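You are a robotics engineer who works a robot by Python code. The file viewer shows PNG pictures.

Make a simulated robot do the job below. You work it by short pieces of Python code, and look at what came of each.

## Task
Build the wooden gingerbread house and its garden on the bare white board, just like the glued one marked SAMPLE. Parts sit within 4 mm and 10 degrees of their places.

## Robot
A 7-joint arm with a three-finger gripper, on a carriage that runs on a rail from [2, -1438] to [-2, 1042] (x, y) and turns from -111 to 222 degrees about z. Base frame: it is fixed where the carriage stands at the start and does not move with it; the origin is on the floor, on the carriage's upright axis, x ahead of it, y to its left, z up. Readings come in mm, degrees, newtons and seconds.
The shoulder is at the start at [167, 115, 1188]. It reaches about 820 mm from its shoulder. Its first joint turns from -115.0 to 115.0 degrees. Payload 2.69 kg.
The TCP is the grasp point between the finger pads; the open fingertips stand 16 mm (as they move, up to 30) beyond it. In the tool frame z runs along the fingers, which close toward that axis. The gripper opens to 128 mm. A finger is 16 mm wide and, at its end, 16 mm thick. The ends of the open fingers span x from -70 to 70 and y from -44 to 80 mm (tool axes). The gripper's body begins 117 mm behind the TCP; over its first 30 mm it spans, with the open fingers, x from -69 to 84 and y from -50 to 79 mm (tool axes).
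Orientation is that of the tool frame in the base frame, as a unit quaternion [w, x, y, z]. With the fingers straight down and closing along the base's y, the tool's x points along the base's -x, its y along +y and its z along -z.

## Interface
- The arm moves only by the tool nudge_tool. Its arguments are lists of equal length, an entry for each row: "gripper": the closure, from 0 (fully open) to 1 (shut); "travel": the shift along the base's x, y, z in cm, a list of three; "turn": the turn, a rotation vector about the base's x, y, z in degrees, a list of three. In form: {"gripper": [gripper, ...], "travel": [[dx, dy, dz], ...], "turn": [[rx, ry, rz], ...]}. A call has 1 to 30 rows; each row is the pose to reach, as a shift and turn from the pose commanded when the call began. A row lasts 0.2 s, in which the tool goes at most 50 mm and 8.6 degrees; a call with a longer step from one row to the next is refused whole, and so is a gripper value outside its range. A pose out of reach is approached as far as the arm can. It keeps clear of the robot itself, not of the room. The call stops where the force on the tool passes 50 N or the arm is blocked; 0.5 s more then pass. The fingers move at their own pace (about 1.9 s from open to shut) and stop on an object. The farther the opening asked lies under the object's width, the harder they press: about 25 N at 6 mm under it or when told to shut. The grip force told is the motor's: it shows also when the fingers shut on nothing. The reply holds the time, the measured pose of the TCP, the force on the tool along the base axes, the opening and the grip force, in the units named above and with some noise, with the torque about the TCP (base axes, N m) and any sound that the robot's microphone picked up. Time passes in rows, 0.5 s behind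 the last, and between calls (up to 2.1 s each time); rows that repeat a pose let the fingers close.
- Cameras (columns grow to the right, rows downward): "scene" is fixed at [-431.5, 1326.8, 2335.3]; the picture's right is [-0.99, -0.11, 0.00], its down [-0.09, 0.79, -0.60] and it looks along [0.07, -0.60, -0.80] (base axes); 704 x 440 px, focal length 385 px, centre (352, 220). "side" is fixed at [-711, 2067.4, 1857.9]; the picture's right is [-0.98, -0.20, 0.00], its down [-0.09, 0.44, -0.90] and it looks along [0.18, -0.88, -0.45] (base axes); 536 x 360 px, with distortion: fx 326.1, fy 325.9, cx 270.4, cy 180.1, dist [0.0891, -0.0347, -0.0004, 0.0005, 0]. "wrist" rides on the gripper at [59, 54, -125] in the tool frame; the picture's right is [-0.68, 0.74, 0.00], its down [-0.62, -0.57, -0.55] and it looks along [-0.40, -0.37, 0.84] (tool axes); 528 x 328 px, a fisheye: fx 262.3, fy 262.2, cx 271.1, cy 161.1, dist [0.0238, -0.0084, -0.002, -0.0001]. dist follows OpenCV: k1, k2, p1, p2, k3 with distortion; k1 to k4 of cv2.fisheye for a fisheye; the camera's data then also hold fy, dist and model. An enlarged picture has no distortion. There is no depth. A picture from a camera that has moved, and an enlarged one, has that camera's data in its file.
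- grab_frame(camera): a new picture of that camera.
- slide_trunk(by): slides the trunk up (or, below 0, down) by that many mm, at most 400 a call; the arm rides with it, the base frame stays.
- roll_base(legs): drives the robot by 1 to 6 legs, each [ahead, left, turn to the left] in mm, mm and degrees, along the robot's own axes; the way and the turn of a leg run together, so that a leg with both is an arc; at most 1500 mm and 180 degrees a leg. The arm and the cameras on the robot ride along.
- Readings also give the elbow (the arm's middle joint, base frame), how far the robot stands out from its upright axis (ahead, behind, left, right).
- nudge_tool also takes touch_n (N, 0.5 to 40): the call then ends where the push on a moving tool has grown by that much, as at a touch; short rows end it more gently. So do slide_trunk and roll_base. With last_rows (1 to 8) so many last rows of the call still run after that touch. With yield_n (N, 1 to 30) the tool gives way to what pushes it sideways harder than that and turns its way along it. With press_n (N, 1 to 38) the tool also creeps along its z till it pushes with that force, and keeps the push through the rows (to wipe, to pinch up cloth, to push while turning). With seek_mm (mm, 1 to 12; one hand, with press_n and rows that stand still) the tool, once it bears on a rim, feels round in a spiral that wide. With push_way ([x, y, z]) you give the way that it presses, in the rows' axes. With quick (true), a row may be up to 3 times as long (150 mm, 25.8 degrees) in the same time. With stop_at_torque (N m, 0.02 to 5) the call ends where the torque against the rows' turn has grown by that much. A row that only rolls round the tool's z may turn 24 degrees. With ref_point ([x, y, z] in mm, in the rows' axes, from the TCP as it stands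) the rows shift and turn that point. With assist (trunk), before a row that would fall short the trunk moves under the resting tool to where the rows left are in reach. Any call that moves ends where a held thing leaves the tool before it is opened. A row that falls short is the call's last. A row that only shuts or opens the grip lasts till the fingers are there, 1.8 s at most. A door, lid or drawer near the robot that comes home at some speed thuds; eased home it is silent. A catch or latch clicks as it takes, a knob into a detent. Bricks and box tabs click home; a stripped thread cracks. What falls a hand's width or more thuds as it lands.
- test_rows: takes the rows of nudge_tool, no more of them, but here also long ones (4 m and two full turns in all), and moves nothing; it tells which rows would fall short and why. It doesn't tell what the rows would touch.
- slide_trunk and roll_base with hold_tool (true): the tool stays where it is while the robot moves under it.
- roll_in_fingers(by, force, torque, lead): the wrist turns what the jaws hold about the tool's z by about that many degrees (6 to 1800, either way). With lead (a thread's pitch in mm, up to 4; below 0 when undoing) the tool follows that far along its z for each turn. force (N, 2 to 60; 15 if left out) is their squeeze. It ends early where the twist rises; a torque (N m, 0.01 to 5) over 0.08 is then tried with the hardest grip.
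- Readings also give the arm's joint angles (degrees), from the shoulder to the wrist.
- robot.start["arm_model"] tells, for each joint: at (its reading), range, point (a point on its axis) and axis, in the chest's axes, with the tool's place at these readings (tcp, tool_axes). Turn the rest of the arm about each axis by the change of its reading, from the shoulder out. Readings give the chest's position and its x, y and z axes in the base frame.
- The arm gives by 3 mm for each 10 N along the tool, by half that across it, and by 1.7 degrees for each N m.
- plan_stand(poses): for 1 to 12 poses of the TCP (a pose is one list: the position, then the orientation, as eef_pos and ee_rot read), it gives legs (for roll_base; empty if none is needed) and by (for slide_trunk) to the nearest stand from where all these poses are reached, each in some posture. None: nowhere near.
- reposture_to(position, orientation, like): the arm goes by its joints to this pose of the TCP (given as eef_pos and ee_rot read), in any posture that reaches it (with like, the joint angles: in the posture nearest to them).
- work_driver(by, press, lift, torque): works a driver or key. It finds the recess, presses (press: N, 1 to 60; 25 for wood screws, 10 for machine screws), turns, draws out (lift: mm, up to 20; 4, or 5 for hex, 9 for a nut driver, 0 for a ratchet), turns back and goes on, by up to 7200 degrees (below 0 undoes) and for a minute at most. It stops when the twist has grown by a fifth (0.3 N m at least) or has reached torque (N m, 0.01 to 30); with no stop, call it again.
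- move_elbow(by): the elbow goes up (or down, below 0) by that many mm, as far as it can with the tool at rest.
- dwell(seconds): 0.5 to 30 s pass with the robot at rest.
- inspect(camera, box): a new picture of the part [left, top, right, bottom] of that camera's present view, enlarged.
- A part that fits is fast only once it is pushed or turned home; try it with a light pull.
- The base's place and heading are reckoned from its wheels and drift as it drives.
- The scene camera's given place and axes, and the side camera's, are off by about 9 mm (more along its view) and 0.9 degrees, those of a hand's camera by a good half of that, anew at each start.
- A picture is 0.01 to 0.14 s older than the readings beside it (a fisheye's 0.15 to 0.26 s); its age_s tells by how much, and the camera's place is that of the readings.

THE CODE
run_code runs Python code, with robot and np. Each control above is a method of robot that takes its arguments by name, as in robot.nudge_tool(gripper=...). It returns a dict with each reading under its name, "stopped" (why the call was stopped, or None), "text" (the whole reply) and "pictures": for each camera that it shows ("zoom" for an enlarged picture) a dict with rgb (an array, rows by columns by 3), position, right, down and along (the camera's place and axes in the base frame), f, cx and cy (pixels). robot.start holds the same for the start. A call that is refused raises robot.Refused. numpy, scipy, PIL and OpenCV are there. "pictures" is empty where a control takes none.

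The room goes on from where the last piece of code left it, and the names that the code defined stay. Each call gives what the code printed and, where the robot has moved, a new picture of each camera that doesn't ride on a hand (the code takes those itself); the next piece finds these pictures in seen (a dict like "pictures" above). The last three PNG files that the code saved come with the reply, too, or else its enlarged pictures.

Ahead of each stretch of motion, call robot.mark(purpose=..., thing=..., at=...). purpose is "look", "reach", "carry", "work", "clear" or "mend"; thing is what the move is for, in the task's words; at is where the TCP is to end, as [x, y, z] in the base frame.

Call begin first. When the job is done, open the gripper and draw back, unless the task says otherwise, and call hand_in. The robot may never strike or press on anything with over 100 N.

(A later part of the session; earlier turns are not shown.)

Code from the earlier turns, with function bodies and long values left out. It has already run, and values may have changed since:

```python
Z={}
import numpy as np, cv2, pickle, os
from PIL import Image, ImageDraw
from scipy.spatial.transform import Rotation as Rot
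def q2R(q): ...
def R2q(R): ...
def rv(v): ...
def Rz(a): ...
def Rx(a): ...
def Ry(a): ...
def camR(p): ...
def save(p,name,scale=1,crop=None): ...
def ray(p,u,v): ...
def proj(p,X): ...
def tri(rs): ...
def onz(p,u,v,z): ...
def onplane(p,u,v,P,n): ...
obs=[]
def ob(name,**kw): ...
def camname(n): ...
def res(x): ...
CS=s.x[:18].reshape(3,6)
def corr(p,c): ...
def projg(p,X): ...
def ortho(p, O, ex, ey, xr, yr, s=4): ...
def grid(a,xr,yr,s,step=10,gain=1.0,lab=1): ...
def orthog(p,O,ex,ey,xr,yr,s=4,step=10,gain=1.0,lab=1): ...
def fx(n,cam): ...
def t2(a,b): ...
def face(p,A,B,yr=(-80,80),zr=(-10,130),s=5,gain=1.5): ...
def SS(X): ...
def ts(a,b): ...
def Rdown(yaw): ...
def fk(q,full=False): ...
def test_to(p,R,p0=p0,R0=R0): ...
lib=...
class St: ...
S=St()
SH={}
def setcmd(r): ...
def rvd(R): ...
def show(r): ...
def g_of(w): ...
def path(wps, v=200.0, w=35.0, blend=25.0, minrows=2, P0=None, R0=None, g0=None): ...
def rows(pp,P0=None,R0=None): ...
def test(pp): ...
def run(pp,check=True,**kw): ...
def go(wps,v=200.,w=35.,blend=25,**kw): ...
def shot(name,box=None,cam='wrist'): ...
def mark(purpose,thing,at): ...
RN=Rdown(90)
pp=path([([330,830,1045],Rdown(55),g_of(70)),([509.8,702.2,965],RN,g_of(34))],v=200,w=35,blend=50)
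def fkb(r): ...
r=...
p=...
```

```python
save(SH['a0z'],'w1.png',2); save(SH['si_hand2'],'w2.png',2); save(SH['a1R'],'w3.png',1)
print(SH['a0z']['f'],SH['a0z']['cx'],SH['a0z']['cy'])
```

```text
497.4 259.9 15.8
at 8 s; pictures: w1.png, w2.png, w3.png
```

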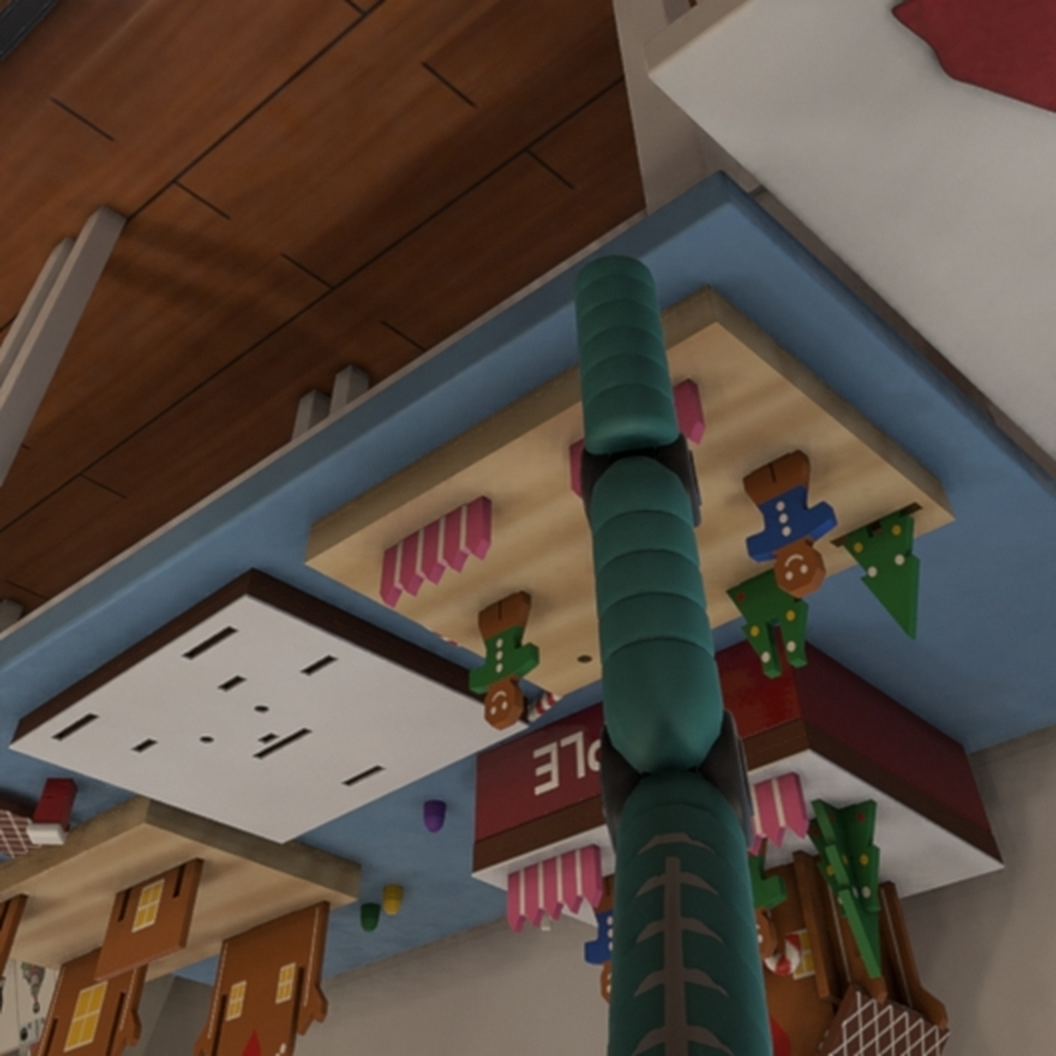

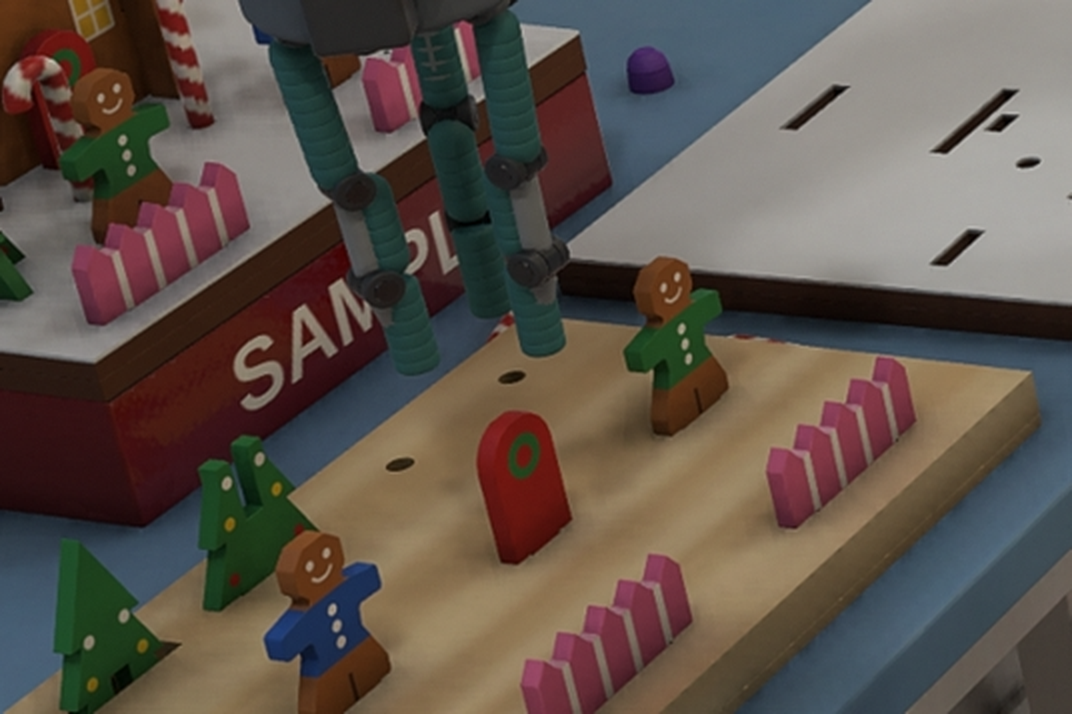

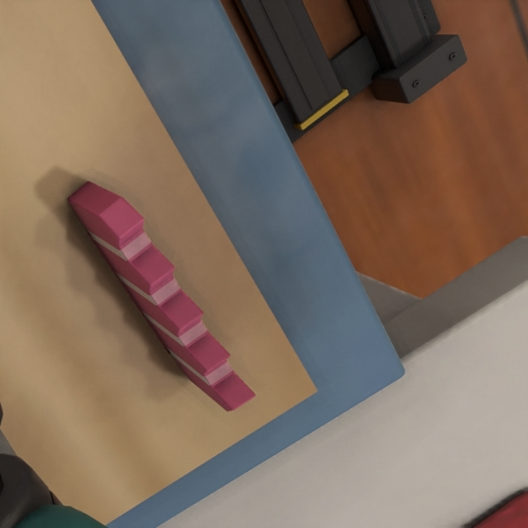

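```python
lib = r'''
from scipy.ndimage import map_coordinates, gaussian_filter
def _img(p):
    if '_f' not in p: p['_f']=np.stack([gaussian_filter(np.sqrt(np.asarray(p['rgb'])[...,c].astype(float)+4)*14,0.6) for c in range(3)],-1)
    return p['_f']
def sample(p,uv):
    a=_img(p); return np.stack([map_coordinates(a[...,c],[uv[...,1]-.5,uv[...,0]-.5],order=1,mode='nearest') for c in range(3)],-1)
def edges(p,X,T,rng=6,thr=3.0,pol=None,fn=None):
    # X points on an edge, T tangents; returns ok, uv, normals.  pol: rgb weights, edge counts if pol.rgb rises along the normal
    uv=projg(p,X); t=projg(p,X+0.05*T)-uv; t/=np.linalg.norm(t,axis=1)[:,None]+1e-12; n=np.stack([-t[:,1],t[:,0]],1)
    s=np.arange(-rng-1,rng+1.01,0.25); H,W=p['rgb'].shape[:2]
    prof=sum(sample(p,uv[:,None,:]+s[None,:,None]*n[:,None,:]+k*t[:,None,:]) for k in (-1.5,0,1.5))/3
    d=(prof[:,8:]-prof[:,:-8])/2; sc=s[4:-4]
    g=np.linalg.norm(d,axis=2) if pol is None else np.abs(d@np.array(pol,float))
    i=np.argmax(g*(1-0.35*(sc/rng)**2),1); ok=(i>1)&(i<len(sc)-2); off=np.zeros(len(X))
    for k in range(len(X)):
        lo,hi=max(i[k]-5,0),min(i[k]+6,len(sc)); w=np.clip(g[k,lo:hi]-0.6*g[k,i[k]],0,None)+1e-9; off[k]=(w*sc[lo:hi]).sum()/w.sum()
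    m=uv+off[:,None]*n
    ok&=(g[np.arange(len(X)),i]>thr)&(m[:,0]>3)&(m[:,0]<W-3)&(m[:,1]>3)&(m[:,1]<H-3)&(((X-p['position'])@camR(p))[:,2]>1)
    return ok,m,n
def wcam(p,P,R,he):
    q=dict(p) if '_f' in p or _img(p) is None else dict(p); Rc=R@RC0@rv(he[3:]); q['position']=P+R@np.array(he[:3]); q['right'],q['down'],q['along']=Rc.T; return q
def fingersil(cam_t,Rr,zt,k,tilt=0.0,rf=2.0,side=True,rad=8.0):
    # silhouette points of the end of finger k in the tool frame, seen from cam_t
    a=np.radians([90,210,330][k]); er=np.array([np.cos(a),np.sin(a),0]); c=er*Rr+[0,0,zt]
    ez=np.array([0,0,1.])*np.cos(np.radians(tilt))-er*np.sin(np.radians(tilt))
    v=c-cam_t; v/=np.linalg.norm(v); vz=v@ez; h=v-vz*ez; hn=np.linalg.norm(h); e1=-h/hn; e2=np.cross(ez,e1); X=[];T=[]
    for ph in np.radians(np.linspace(-80,80,15)):
        e=e1*np.cos(ph)+e2*np.sin(ph); al=np.arctan2(hn*np.cos(ph),vz); n=e*np.cos(al)+ez*np.sin(al)
        X.append(c+(rad-rf)*e+rf*n-rf*ez); T.append(np.cross(n,v))
    if side:
        for sg in (1,-1):
            for d in (5,8,11,14):
                X.append(c+sg*rad*e2-d*ez); T.append(ez)
    return np.array(X),np.array(T)
def draw(p,Xs,name,scale=2,col=(0,255,0),uvs=None,crop=None):
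    im=Image.fromarray(np.clip(np.asarray(p['rgb']).astype(float)*1.3,0,255).astype(np.uint8)); im=im.resize((int(im.width*scale),int(im.height*scale)),Image.LANCZOS); d=ImageDraw.Draw(im)
    for X in Xs:
        uv=projg(p,np.array(X))*scale
        if len(uv)>1: d.line([tuple(a) for a in uv],fill=col,width=1)
        else: d.ellipse([uv[0,0]-2,uv[0,1]-2,uv[0,0]+2,uv[0,1]+2],outline=col)
    if uvs is not None:
        for u,v in np.array(uvs)*scale: d.ellipse([u-1.2,v-1.2,u+1.2,v+1.2],fill=(255,255,0))
    if crop: im=im.crop(crop)
    if name: im.save(name)
    return np.array(im)
class Prm:
    def __init__(s): s.v={}; s.pr={}
    def add(s,k,v,sd=None,mean=None):
        s.v[k]=np.atleast_1d(np.array(v,float)).copy()
        if sd is not None: s.pr[k]=(s.v[k].copy() if mean is None else np.array(mean,float),np.array(sd,float)*np.ones(len(s.v[k])))
    def solve(s,fun,keys=None,loss='soft_l1',cov=False):
        keys=list(s.v) if keys is None else keys; sz=np.cumsum([0]+[len(s.v[k]) for k in keys]); x0=np.concatenate([s.v[k] for k in keys])
        def f(dx):
            x=x0+dx; V=dict(s.v); V.update({k:x[sz[i]:sz[i+1]] for i,k in enumerate(keys)})
            r=np.asarray(fun(V),float)
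            if loss: r=np.sign(r)*np.sqrt(2*2.25*(np.sqrt(1+r*r/2.25)-1)) if loss=='soft_l1' else np.sign(r)*np.sqrt(2.25*np.log1p(r*r/2.25))
            return np.concatenate([r]+[(V[k]-s.pr[k][0])/s.pr[k][1] for k in keys if k in s.pr])
        dx=np.zeros(len(x0))
        for it in range(12):
            r=f(dx); J=np.stack([(f(dx+1e-3*e)-r)/1e-3 for e in np.eye(len(x0))],1); H=J.T@J+1e-7*np.eye(len(x0)); st=-np.linalg.solve(H,J.T@r)
            for h in (1,.5,.2,.05):
                if (f(dx+h*st)**2).sum()<=(r**2).sum(): break
            dx=dx+h*st
            if np.abs(st).max()<5e-3: break
        x=x0+dx; sd=np.sqrt(np.diag(np.linalg.inv(H)))
        s.v.update({k:x[sz[i]:sz[i+1]] for i,k in enumerate(keys)}); s.sd={k:sd[sz[i]:sz[i+1]] for i,k in enumerate(keys)}; s.r=f(dx); return s
'''
open('lib5.py','w').write(lib); exec(lib)
M=sum(SH[k]['R'].T@camR(SH[k]) for k in ['start','a0','a1']); u_,s_,vt_=np.linalg.svd(M); RC0=u_@vt_
PIC={}
for n in ['b_sc','f_sc','h_sc','t1','t2','sample','g1']: PIC[n]=(Z[n],'scene')
for n in ['b_si','f_si','h_si','t3','s2','g2']: PIC[n]=(Z[n],'side')
for n in ['b_w','h_w']: PIC[n]=(Z[n],'p0')
PIC['a0z']=(SH['a0z'],'p1')
for n in ['a1L','a1z','a1F','a1R']: PIC[n]=(SH[n],'p2')
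PIC['sc_hand2']=(SH['sc_hand2'],'scene'); PIC['si_hand2']=(SH['si_hand2'],'side'); PIC['sc_hand1']=(SH['sc_hand1'],'scene'); PIC['si_hand1']=(SH['si_hand1'],'side')
OBS=[(o[0],o[2],o[3],o[4]) for o in obs if o[0][0]!='T']
def ob2(n,sc,**kw):
    for k,uv in kw.items(): OBS.append((k,n,uv[0]/sc,uv[1]/sc))
ob2('a0z',2,Bfp=(248,594),Bfm=(9,747),Bbm=(283,843),Bhp=(261.5,709),Bhm=(206.5,739.5),Gfm=(305,563),Gfp=(716,321),Gbp=(955,519),Gh1=(584.5,659),F0=(175,183),F1=(230,218),Sfm=(472,874),Sbp=(1003,866),Sfp=(804,747))
ob2('a1L',2,Bbp=(268,476),Gbm=(540,575),Gh1=(773,641),Gh2=(994.5,823))
ob2('a1z',2,Gh2=(101,349.5)); ob2('a1F',2,Dm=(485,83),Dp=(671,278)); ob2('a1R',1,Gfp=(317,391))
ob2('sc_hand2',2,Gbm=(673,121),Gfm=(1362,186),Gh1=(690.5,254.5),Dm=(848,543),Dp=(802,639))
ob2('si_hand2',2,Gh1=(511.5,377),Gh2=(399.5,464),Gfm=(1031,371),Dp=(516,563),Dm=(572,519),Bhp=(1028,162.5))
ob2('t1',1.8,Gh2=(229,620)); ob2('t2',1.8,Gbp=(147,673),Gfp=(968,760)); ob2('t3',1.8,Gbp=(91,460),Gfp=(493,513))
ob2('sample',1,Sbp=(110,340),Sfp=(401,373),Sfm=(559,88)); ob2('s2',1.8,Sbp=(143,463),Sfp=(503,509),Sfm=(817,294))
POSE={'p0':(np.array([94.0,432.5,1061.7]),Rdown(0)),'p1':(np.array([94.2,1004.4,1061.9]),Rdown(0.1)),'p2':(S.P.copy(),S.R.copy())}
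B=Prm(); B.add('scene',CS[0],[6,6,10,.6,.6,.6],np.zeros(6)); B.add('side',CS[1],[6,6,10,.6,.6,.6],np.zeros(6))
B.add('he',[58,53,-119,0,0,0],[4,4,4,.4,.4,.4],[59.3,54.4,-125.3,0,0,0])
B.add('p0',np.zeros(6),[2,3,.5,.1,.1,.3]); B.add('p1',np.zeros(6),[.6,.6,.6,.15,.15,.15]); B.add('p2',np.zeros(6),[.4,.4,.4,.12,.12,.12])
B.add('zb',839.4); B.add('zg',845.5); B.add('f128',[72,16,2],[.3,.7,2]); B.add('f34',[25.1,29.5,0],[.3,2,2])
def tpose(V,k): return POSE[k][0]+V[k][:3], rv(V[k][3:])@POSE[k][1]
def getcam(V,n):
    p,c=PIC[n]; _img(p)
    return corr(p,V[c]) if c in('scene','side') else wcam(p,*tpose(V,c),V['he'])
for k in sorted(set(o[0] for o in OBS)): B.add(k,tri([ray(getcam(B.v,o[1]),o[2],o[3]) for o in OBS if o[0]==k])[0])
FE=[]
def fres(V):
    cam={n:getcam(V,n) for n in PIC}; r=[]
    for k,n,u,v in OBS: r+=list((proj(cam[n],V[k])[0]-[u,v])/0.6)
    for k in V:
        if k[0]=='F': r.append(V[k][2]/1.0)
        if k[0]=='B': r.append((V[k][2]-V['zb'][0])/.15)
        if k[0] in 'GD': r.append((V[k][2]-V['zg'][0])/.15)
    for n,ps,fkey,k,ok,m,nn,sg in FE:
        P,R=tpose(V,ps); X,T=fingersil(R.T@(cam[n]['position']-P),V[fkey][0],V[fkey][1],k,V[fkey][2])
        r+=list((((proj(cam[n],P+X@R.T)-m)*nn).sum(1)/sg)[ok])
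    return r
B.solve(fres)
for k in ['scene','side','he','p0','p1','p2','zb','zg']: print(k,B.v[k],B.sd[k])
ims=[]
for n,ps,fk_ in [('a1F','p2','f34'),('h_w','p0','f128'),('si_hand2','p2','f34')]:
    c=getcam(B.v,n); P,R=tpose(B.v,ps)
    draw(c,[P+fingersil(R.T@(c['position']-P),*B.v[fk_][:2],k,side=False)[0]@R.T for k in range(3)],'d_%s.png'%n,1.6)
```

```text
scene [ -2.19  -3.26 -11.32  -0.58   0.8    0.3 ] [2.76 2.99 4.49 0.09 0.09 0.13]
side [-1.06 -0.1  -1.37  0.38  0.64 -0.15] [3.67 3.5  4.57 0.08 0.13 0.1 ]
he [  58.01   50.58 -123.69    0.46    0.13    0.44] [1.31 1.2  2.4  0.11 0.12 0.15]
p0 [-0.88  1.89 -0.24 -0.06  0.05  0.18] [1.48 1.57 0.47 0.08 0.08 0.13]
p1 [ 0.04 -0.15  0.25  0.09  0.06 -0.09] [0.59 0.59 0.55 0.1  0.09 0.1 ]
p2 [0.01 0.03 0.03 0.1  0.08 0.01] [0.4  0.4  0.39 0.1  0.11 0.09]
zb [839.8] [2.14]
zg [846.41] [2.16]
at 8 s; pictures: d_a1F.png, d_h_w.png, d_si_hand2.png
```

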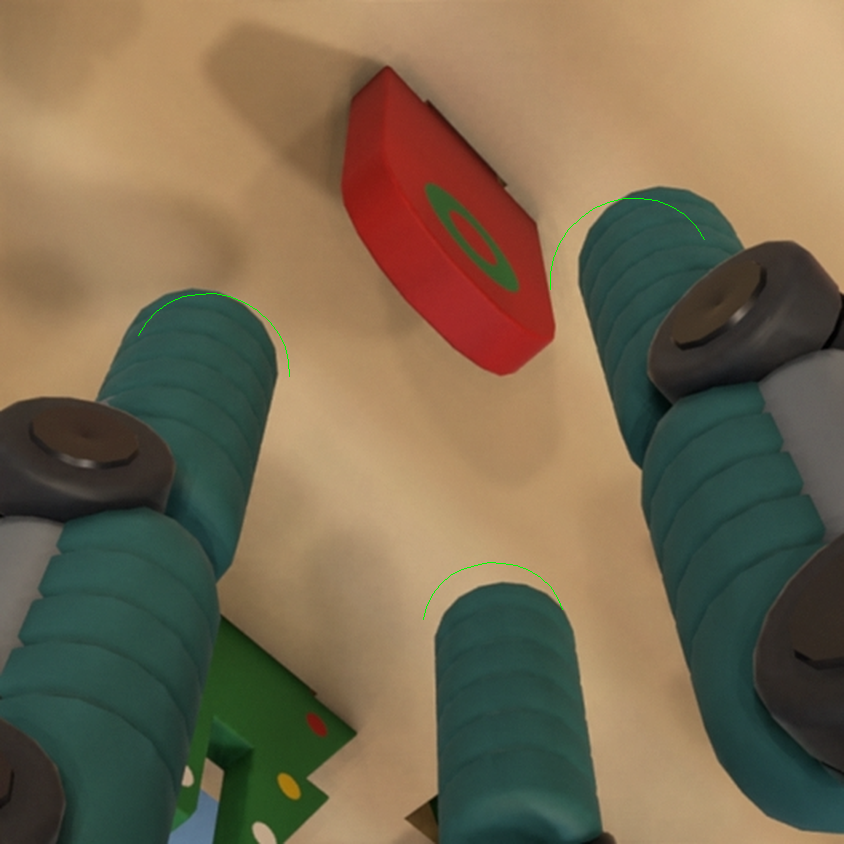

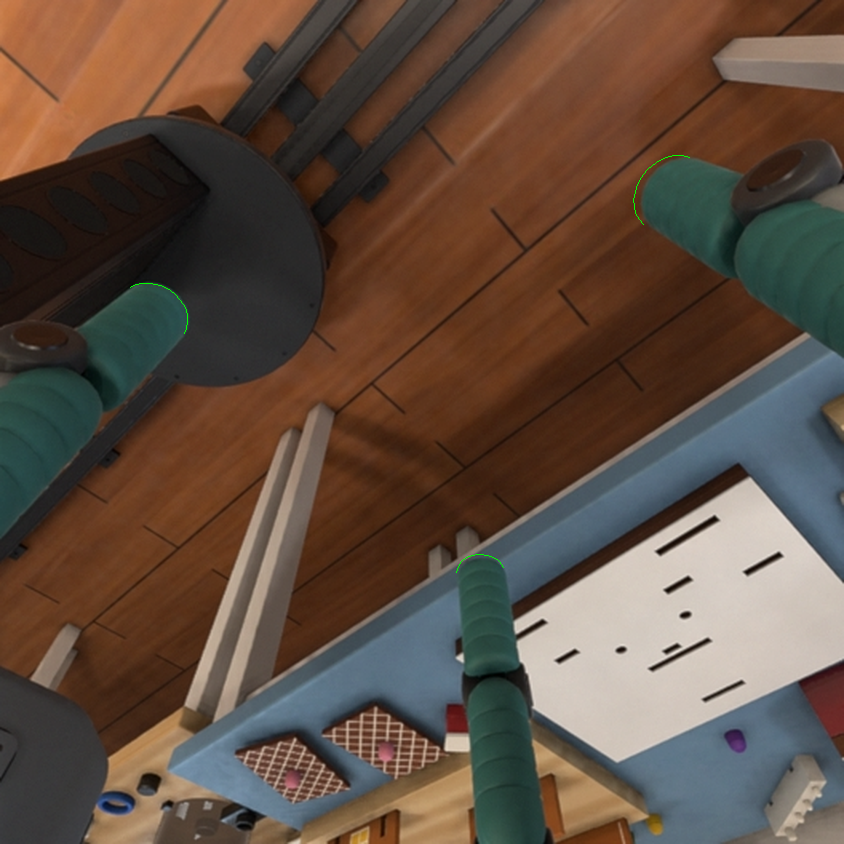

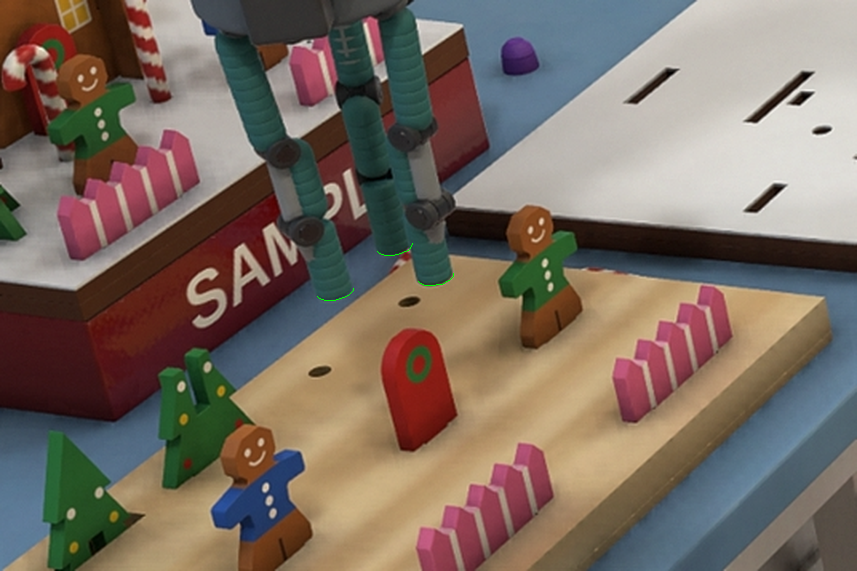

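```python
B.add('f128',[72,16,2],[1.5,1.0,2]); B.add('f34',[28,29.5,0],[3,2,2])
FV=[('a1F','p2','f34',[0,1,2],1.5),('h_w','p0','f128',[0,1,2],0.8),('si_hand2','p2','f34',[0,1,2],.8),('sc_hand2','p2','f34',[0,1],.8),('h_sc','p0','f128',[0,2],.8),('h_si','p0','f128',[0,2],.8),('sc_hand1','p1','f128',[0,2],.8),('si_hand1','p1','f128',[0,2],.8)]
for rng in (12,6,3):
    FE=[]
    for n,ps,fk_,ks,sg in FV:
        c=getcam(B.v,n); P,R=tpose(B.v,ps)
        for k in ks:
            X,T=fingersil(R.T@(c['position']-P),*B.v[fk_][:2],k,B.v[fk_][2])
            ok,m,nn=edges(c,P+X@R.T,T@R.T,rng=rng if n=='a1F' else max(3,rng/2),pol=[-.7,.5,.2],thr=2.5)
            FE.append((n,ps,fk_,k,ok,m,nn,sg))
    B.solve(fres,loss='cauchy')
for k in ['scene','side','he','p0','p1','p2','zb','zg','f128','f34','Dm','Dp','Bfp','Bbp','Bbm','Bfm','Gbm','Gfm']: print(k,B.v[k],B.sd[k])
print(np.std(B.r))
for n,ps,fk_ in [('a1F','p2','f34'),('h_w','p0','f128'),('sc_hand2','p2','f34')]:
    c=getcam(B.v,n); P,R=tpose(B.v,ps)
    XX=[P+fingersil(R.T@(c['position']-P),*B.v[fk_][:2],k,B.v[fk_][2])[0]@R.T for k in range(3)]
    draw(c,[x[:15] for x in XX]+[x[15:19] for x in XX]+[x[19:] for x in XX],'d_%s.png'%n,1.6,uvs=np.vstack([f[5][f[4]] for f in FE if f[0]==n]))
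```

```text
scene [-2.04 -6.01 -8.97 -0.63  0.8   0.21] [1.68 1.86 2.18 0.06 0.06 0.06]
side [ 1.07 -2.17 -0.23  0.34  0.61 -0.21] [1.9  1.85 2.38 0.05 0.06 0.06]
he [  58.56   49.21 -122.36    0.57    0.31    0.16] [0.21 0.24 0.87 0.08 0.08 0.04]
p0 [-0.71  0.45  0.25 -0.03 -0.   -0.  ] [0.67 0.75 0.42 0.07 0.07 0.08]
p1 [-0.33  0.   -0.37 -0.02 -0.08 -0.42] [0.49 0.49 0.46 0.08 0.07 0.07]
p2 [ 0.17  0.01  0.03 -0.02  0.47 -0.3 ] [0.37 0.37 0.35 0.09 0.09 0.08]
zb [838.73] [0.9]
zg [845.16] [0.88]
f128 [71.99 15.81  1.59] [0.14 0.81 0.55]
f34 [27.03 29.19  1.65] [0.09 0.81 0.56]
Dm [505.28 686.23 845.17] [0.44 0.43 0.89]
Dp [504.91 719.33 845.2 ] [0.44 0.42 0.89]
Bfp [394.74 478.89 838.68] [0.69 0.69 0.91]
Bbp [655.41 489.05 838.72] [0.77 0.72 0.91]
Bbm [666.76 189.43 838.76] [1.03 1.07 0.92]
Bfm [407.66 179.8  838.74] [0.95 1.13 0.91]
Gbm [626.12 545.54 845.16] [0.66 0.63 0.89]
Gfm [391.15 544.91 845.15] [0.61 0.67 0.89]
0.6580479069652662
at 8 s; pictures: d_a1F.png, d_h_w.png, d_sc_hand2.png
```

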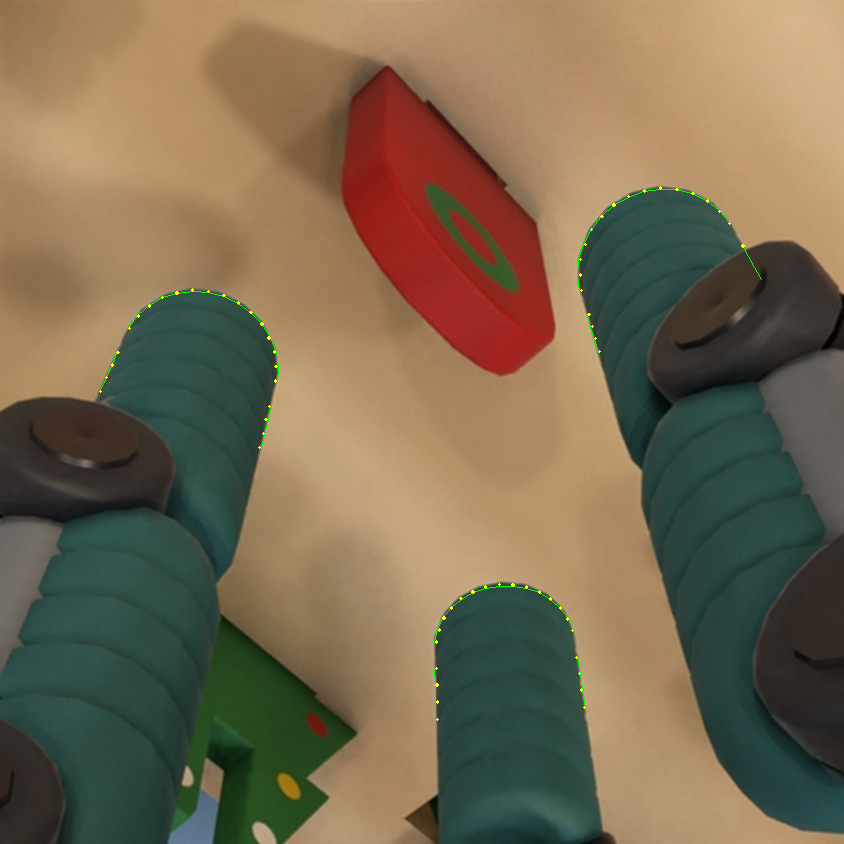

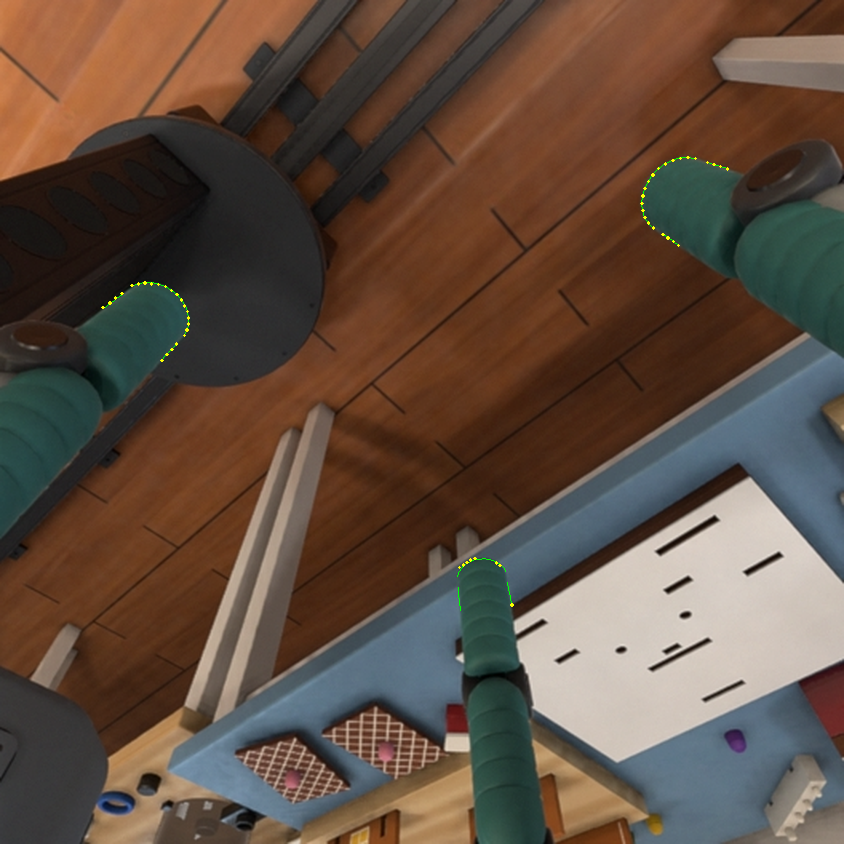

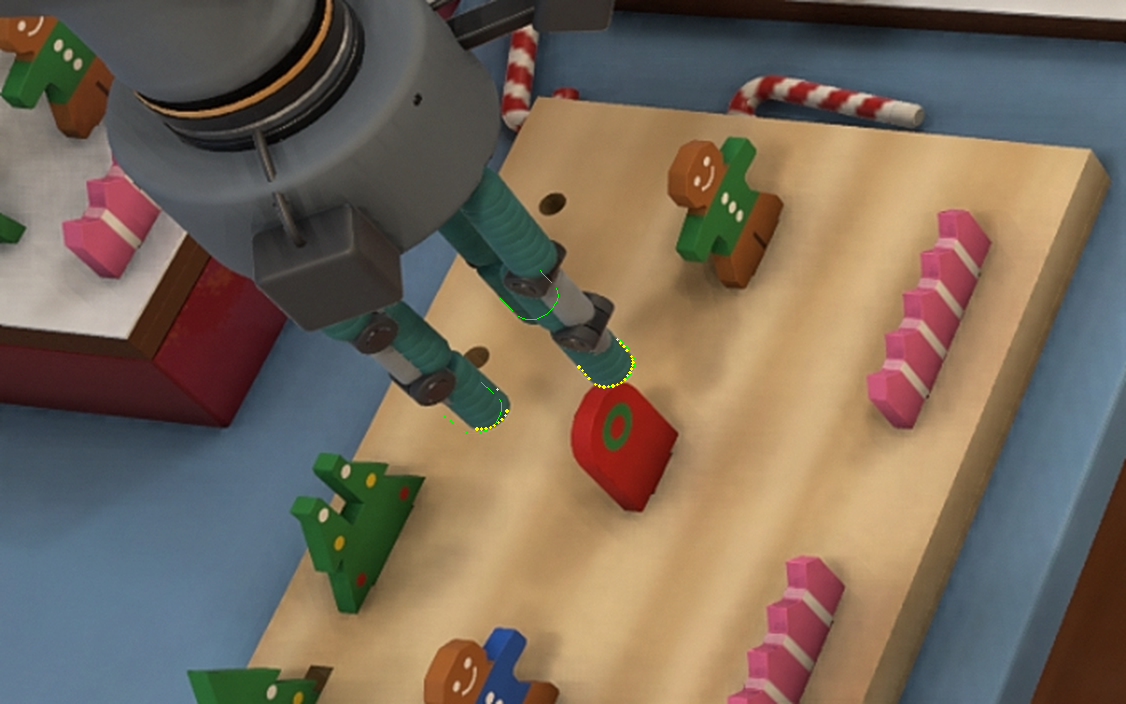

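```python
def fsil(cam_t,c,tilt=1.6,rad=8.0):
    Rr=np.hypot(c[0],c[1]); a=np.degrees(np.arctan2(c[1],c[0])); Q=Rz(a-90)
    X,T=fingersil(Q.T@cam_t,Rr,c[2],0,tilt,rad=rad); return X@Q.T,T@Q.T
for key in ('f128','f34'):
    Rr,zt,_=B.v[key]
    B.add(key,np.array([[Rr*np.cos(a),Rr*np.sin(a),zt] for a in np.radians([90,210,330])]).ravel(),[.7,.7,1.]*3 if key=='f128' else [4,4,3]*3)
B.v['f34'][4]+=3
B.add('rad',8.0,0.3)
def fres(V):
    cam={n:getcam(V,n) for n in PIC}; r=[]
    for k,n,u,v in OBS: r+=list((proj(cam[n],V[k])[0]-[u,v])/0.6)
    for k in V:
        if k[0]=='F': r.append(V[k][2]/1.0)
        if k[0]=='B': r.append((V[k][2]-V['zb'][0])/.15)
        if k[0] in 'GD': r.append((V[k][2]-V['zg'][0])/.15)
    for n,ps,fkey,k,ok,m,nn,sg in FE:
        P,R=tpose(V,ps); X,T=fsil(R.T@(cam[n]['position']-P),V[fkey][3*k:3*k+3],rad=V['rad'][0])
        r+=list((((proj(cam[n],P+X@R.T)-m)*nn).sum(1)/sg)[ok])
    return r
FE_old=FE
for it,rng in enumerate((20,6,3)):
    FE=[]
    for n,ps,fk_,ks,sg in FV:
        c=getcam(B.v,n); P,R=tpose(B.v,ps)
        for k in ks:
            X,T=fsil(R.T@(c['position']-P),B.v[fk_][3*k:3*k+3],rad=B.v['rad'][0])
            ok,m,nn=edges(c,P+X@R.T,T@R.T,rng=rng if n=='a1F' else max(3,rng/3),pol=[-.7,.5,.2],thr=2.5)
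            FE.append((n,ps,fk_,k,ok,m,nn,sg))
    B.solve(fres,loss='cauchy')
for k in ['scene','side','he','p0','p1','p2','zb','zg','f128','f34','rad','Dm','Dp','Bfp','Bbp','Bbm','Bfm','Gbm','Gfm']: print(k,B.v[k],B.sd[k])
print(np.std(B.r))
for n,ps,fk_ in [('a1F','p2','f34'),('si_hand2','p2','f34'),('sc_hand2','p2','f34')]:
    c=getcam(B.v,n); P,R=tpose(B.v,ps)
    XX=[P+fsil(R.T@(c['position']-P),B.v[fk_][3*k:3*k+3],rad=B.v['rad'][0])[0]@R.T for k in range(3)]
    draw(c,[x[:15] for x in XX]+[x[15:19] for x in XX]+[x[19:] for x in XX],'d_%s.png'%n,1.6 if n=='a1F' else 4,uvs=np.vstack([f[5][f[4]] for f in FE if f[0]==n]),crop=None if n=='a1F' else (640,400,1240,800) if n[1]=='i' else (1000,700,1700,1150))
```

```text
scene [-4.75 -6.62 -9.86 -0.74  0.94  0.41] [1.82 2.11 2.28 0.07 0.06 0.08]
side [-5.15 -3.37 -1.86  0.25  0.82 -0.07] [2.25 1.85 2.6  0.05 0.07 0.07]
he [  57.86   49.97 -122.48    0.66    0.07    0.68] [0.48 0.49 0.65 0.09 0.1  0.11]
p0 [-2.24  1.11  0.1  -0.09 -0.01  0.32] [0.85 0.87 0.43 0.08 0.08 0.1 ]
p1 [ 0.52  0.32  0.51 -0.06 -0.1  -0.11] [0.52 0.54 0.49 0.08 0.08 0.09]
p2 [-0.19 -0.15 -0.32 -0.08  0.25 -0.11] [0.38 0.38 0.37 0.09 0.1  0.09]
zb [838.81] [0.76]
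zg [845.84] [0.7]
f128 [ -0.71  72.37  15.37 -61.78 -36.2   16.38  62.54 -34.96  16.16] [0.4  0.39 0.6  0.55 0.5  0.73 0.44 0.44 0.6 ]
f34 [ -0.1   27.68  27.84 -21.33 -11.38  25.38  23.29 -13.03  30.47] [0.39 0.39 0.66 0.4  0.39 0.67 0.42 0.45 0.75]
rad [7.85] [0.03]
Dm [504.38 685.96 845.86] [0.56 0.55 0.71]
Dp [504.25 718.92 845.89] [0.55 0.54 0.71]
Bfp [393.4  478.94 838.77] [0.89 0.8  0.76]
Bbp [653.63 487.97 838.81] [0.9  0.87 0.77]
Bbm [663.63 188.81 838.83] [1.31 1.25 0.77]
Bfm [404.7  180.36 838.81] [1.27 1.26 0.77]
Gbm [624.28 544.91 845.84] [0.82 0.78 0.71]
Gfm [389.81 545.2  845.83] [0.78 0.79 0.71]
0.6257349643612705
at 8 s; pictures: d_a1F.png, d_si_hand2.png, d_sc_hand2.png
```

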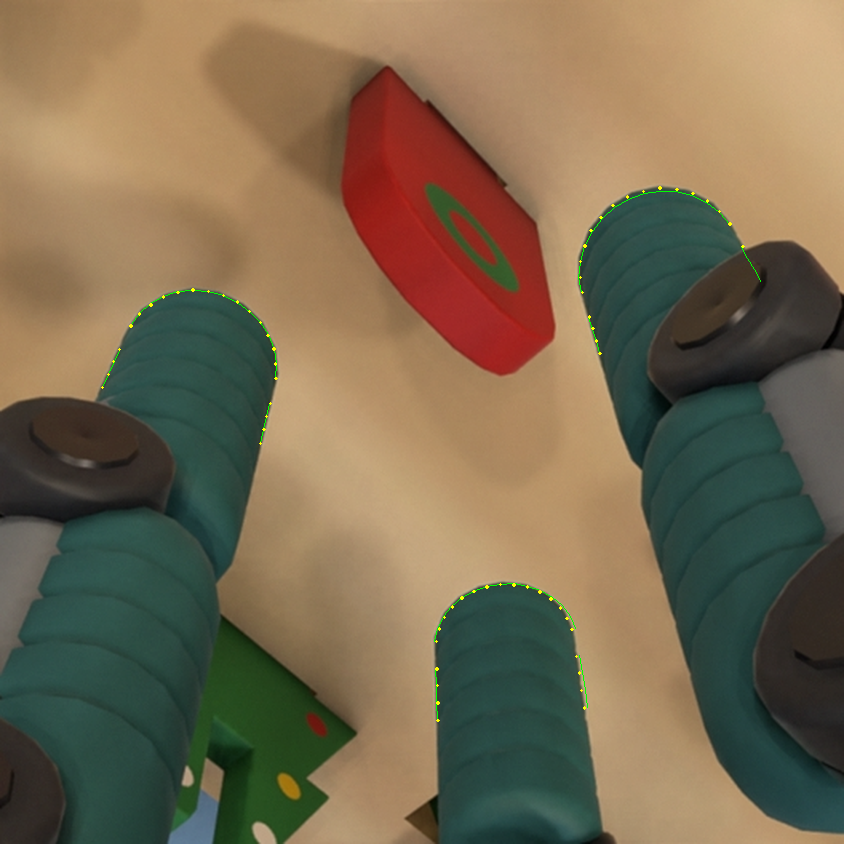

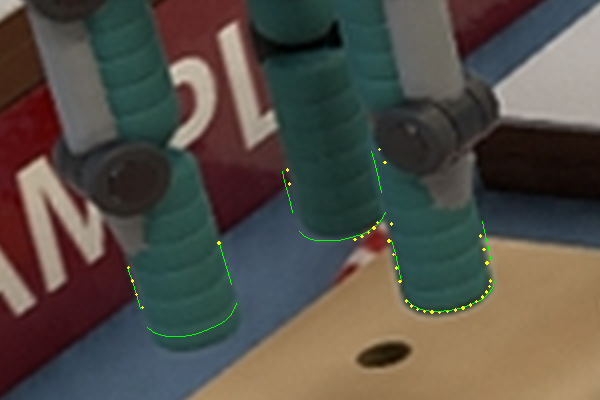

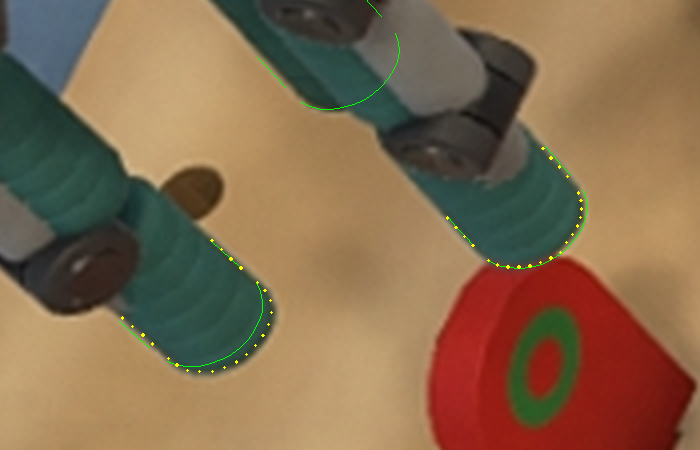

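```python
B.v['f34'][3:6]=[-22.5,-12.3,29]
for it,rng in enumerate((12,6,3)):
    FE=[]
    for n,ps,fk_,ks,sg in FV:
        c=getcam(B.v,n); P,R=tpose(B.v,ps)
        for k in ks:
            X,T=fsil(R.T@(c['position']-P),B.v[fk_][3*k:3*k+3],rad=B.v['rad'][0])
            ok,m,nn=edges(c,P+X@R.T,T@R.T,rng=rng if n=='a1F' else max(3,rng/3),pol=None,thr=2.5)
            FE.append((n,ps,fk_,k,ok,m,nn,sg))
    B.solve(fres,loss='soft_l1')
for k in ['scene','side','he','p0','p1','p2','zb','zg','f128','f34','rad','Dm','Dp','Bfp','Bbp','Bbm','Bfm','Gbm','Gfm']: print(k,B.v[k],B.sd[k])
print(np.std(B.r))
cam={n:getcam(B.v,n) for n in PIC}
print([(k,n,np.round(proj(cam[n],B.v[k])[0]-[u,v],1).tolist()) for k,n,u,v in OBS if np.abs(proj(cam[n],B.v[k])[0]-[u,v]).max()>0.9])
ims=[]
for n,ps,fk_ in [('si_hand2','p2','f34'),('sc_hand2','p2','f34')]:
    c=getcam(B.v,n); P,R=tpose(B.v,ps)
    XX=[P+fsil(R.T@(c['position']-P),B.v[fk_][3*k:3*k+3],rad=B.v['rad'][0])[0]@R.T for k in range(3)]
    ims.append(draw(c,[x[:15] for x in XX]+[x[15:19] for x in XX]+[x[19:] for x in XX],None,4,uvs=np.vstack([f[5][f[4]] for f in FE if f[0]==n]),crop=(640,400,1240,850) if n[1]=='i' else (1000,700,1700,1150)))
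save(np.hstack(ims),'d.png')
```

```text
scene [-3.11 -7.56 -8.05 -0.79  0.87  0.42] [1.82 2.03 2.24 0.07 0.06 0.08]
side [-3.71 -4.86 -0.18  0.2   0.76 -0.05] [2.29 1.8  2.57 0.05 0.08 0.07]
he [  58.26   49.58 -122.58    0.67    0.17    0.65] [0.47 0.48 0.64 0.08 0.09 0.11]
p0 [-2.    1.45 -0.14 -0.1  -0.01  0.27] [0.85 0.85 0.43 0.08 0.07 0.1 ]
p1 [ 0.33  0.24  0.75 -0.07 -0.08 -0.14] [0.52 0.54 0.48 0.08 0.08 0.09]
p2 [-0.1  -0.1  -0.3  -0.07  0.3  -0.06] [0.38 0.39 0.37 0.09 0.1  0.09]
zb [838.99] [0.74]
zg [845.94] [0.68]
f128 [ -0.43  72.19  15.47 -62.05 -36.27  16.3   62.6  -35.11  16.1 ] [0.4  0.39 0.59 0.53 0.46 0.72 0.43 0.44 0.6 ]
f34 [  0.06  27.38  28.25 -21.12 -11.4   28.22  23.71 -12.82  29.37] [0.39 0.39 0.65 0.39 0.39 0.65 0.4  0.42 0.66]
rad [7.89] [0.03]
Dm [504.52 685.89 845.96] [0.56 0.55 0.69]
Dp [504.34 718.87 846.  ] [0.55 0.54 0.69]
Bfp [393.54 479.41 838.94] [0.87 0.78 0.74]
Bbp [653.77 488.52 839.01] [0.9  0.85 0.75]
Bbm [663.75 189.57 839.01] [1.31 1.22 0.75]
Bfm [404.83 181.22 838.99] [1.27 1.23 0.75]
Gbm [624.47 545.23 845.95] [0.82 0.77 0.7 ]
Gfm [389.93 545.48 845.93] [0.78 0.78 0.7 ]
0.6785129028317963
[('F0', 'h_w', [-1.2, 0.2]), ('Bfp', 'a0z', [-1.7, 0.6]), ('Gfp', 'a0z', [-0.3, 1.0]), ('Sfp', 'a0z', [1.7, 0.3]), ('Dp', 'si_hand2', [1.0, 1.4]), ('Gfp', 't2', [-0.9, -0.2]), ('Gfp', 't3', [-2.4, 0.1]), ('Sfp', 's2', [1.5, 0.9])]
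at 8 s; pictures: d.png
```

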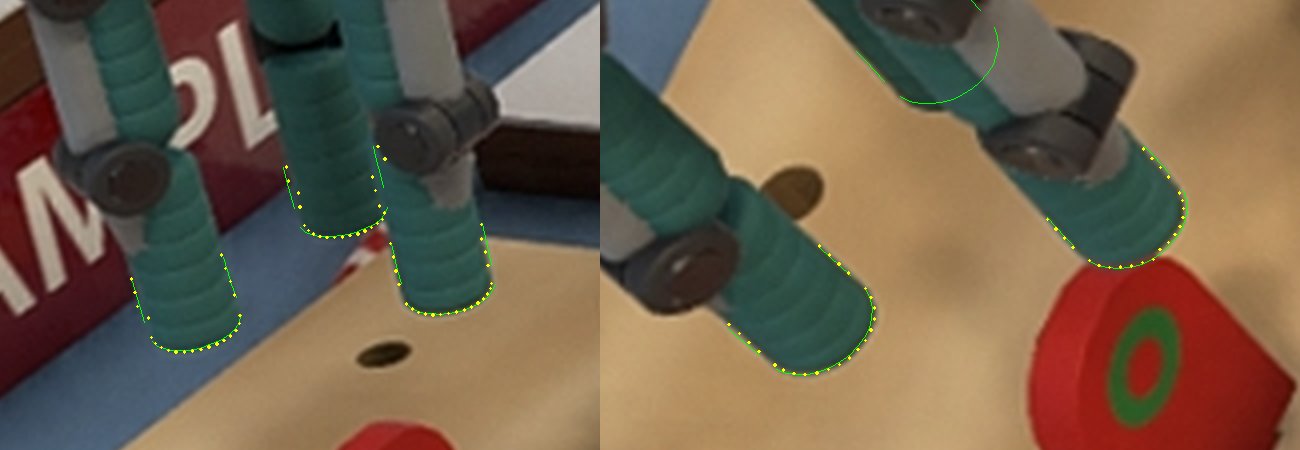

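```python
HE=B.v['he'].copy()
mark('reach','door',[513,702.8,894])
pp=path([([512.8,702.8,935],Rdown(90.3),g_of(30)),([512.8,702.8,894],None,g_of(28))],v=90,blend=20)
pp+=[(pp[-1][0],pp[-1][1],g_of(10))]
r=run(pp)
p=shot('d1',[205,90,335,220]); save(p,'w1.png',2)
p=shot('d1s',[75,195,125,230],'side'); save(p,'w2.png',1.5)
```

```text
t 10.6 P [512.8 703.1 895.2] dP [0.  0.3 1.2] dR [ 0.   -0.16 -0.14] F [-0.3, -0.1, 0.3] T [-0.01, 0.01, 0.01] w 15.7 gf 14.9 q [13.4, -42.8, 46.2, 113.6, -6.0, 23.3, -66.8] stop None
   >> joints allow a turn about the tool's z of: [250.0, -100.0]
at 11 s; pictures: scene, side, w1.png, w2.png
```

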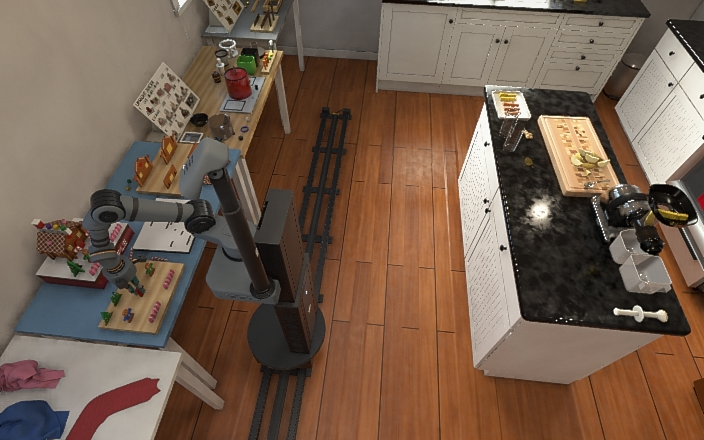

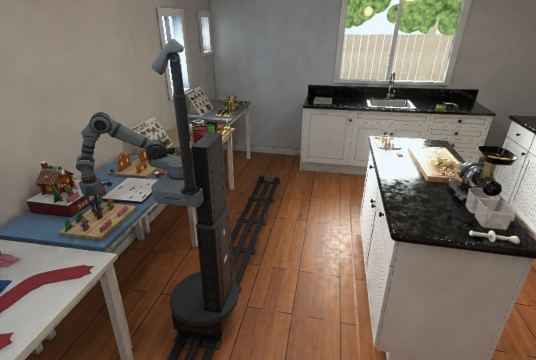

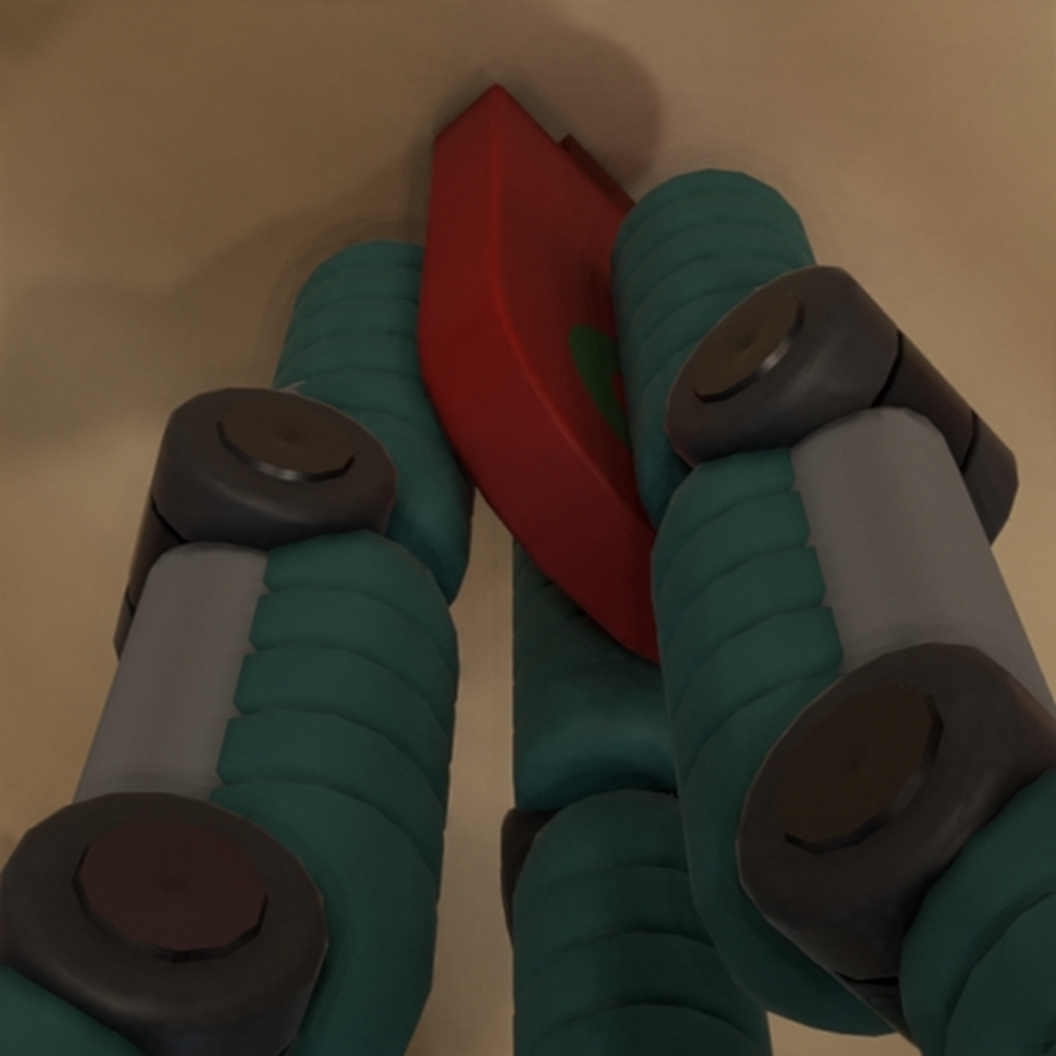

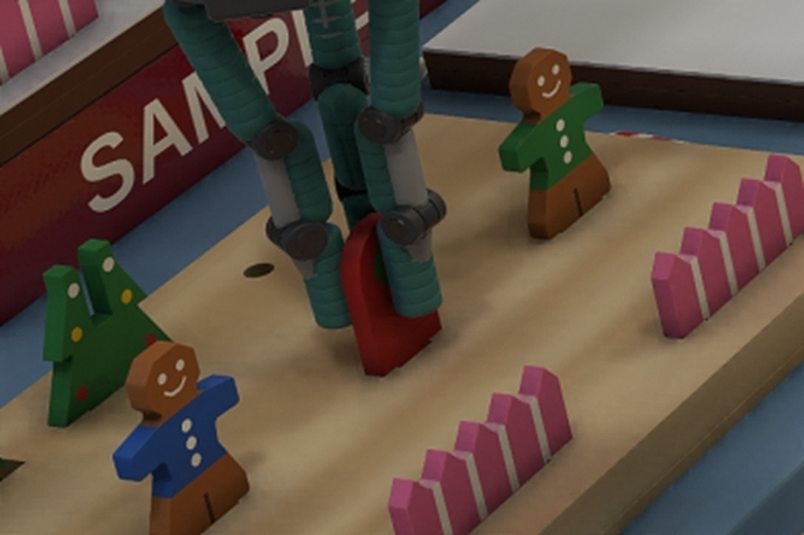

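```python
OB=np.array([529.0,334.7,839.0]); YB=2.1
def BW(x,y,z=0): return OB+Rz(YB)@np.array([x,y,z],float)
T=BW(2+4,0,48+30)
mark('carry','door',BW(6,0,48))
pp=path([(S.P+[0,0,35],None,None,70),(S.P+[2,-25,98],None),([525,520,990],None),(T+[0,0,25],Rdown(90+YB)),(T,None,None,90)],v=200,blend=25)
r=run(pp)
p=shot('d2'); save(p,'w1.png',2)
p=shot('d2z',[205,60,335,190]); save(p,'w2.png',2)
p=shot('d2s',[115,165,165,200],'side'); save(p,'w3.png',1.5)
```

```text
t 14.2 P [536.  334.7 917.6] dP [ 1.   -0.22  0.6 ] dR [-0.08 -0.08 -0.32] F [1.0, 1.0, -0.2] T [0.0, -0.03, 0.0] w 15.7 gf 14.8 q [43.2, -24.0, 46.9, 101.7, -9.3, 36.3, -120.6] stop None
   >> joints allow a turn about the tool's z of: [310.0, -50.0]
at 14 s; pictures: scene, side, w1.png, w2.png, w3.png
```

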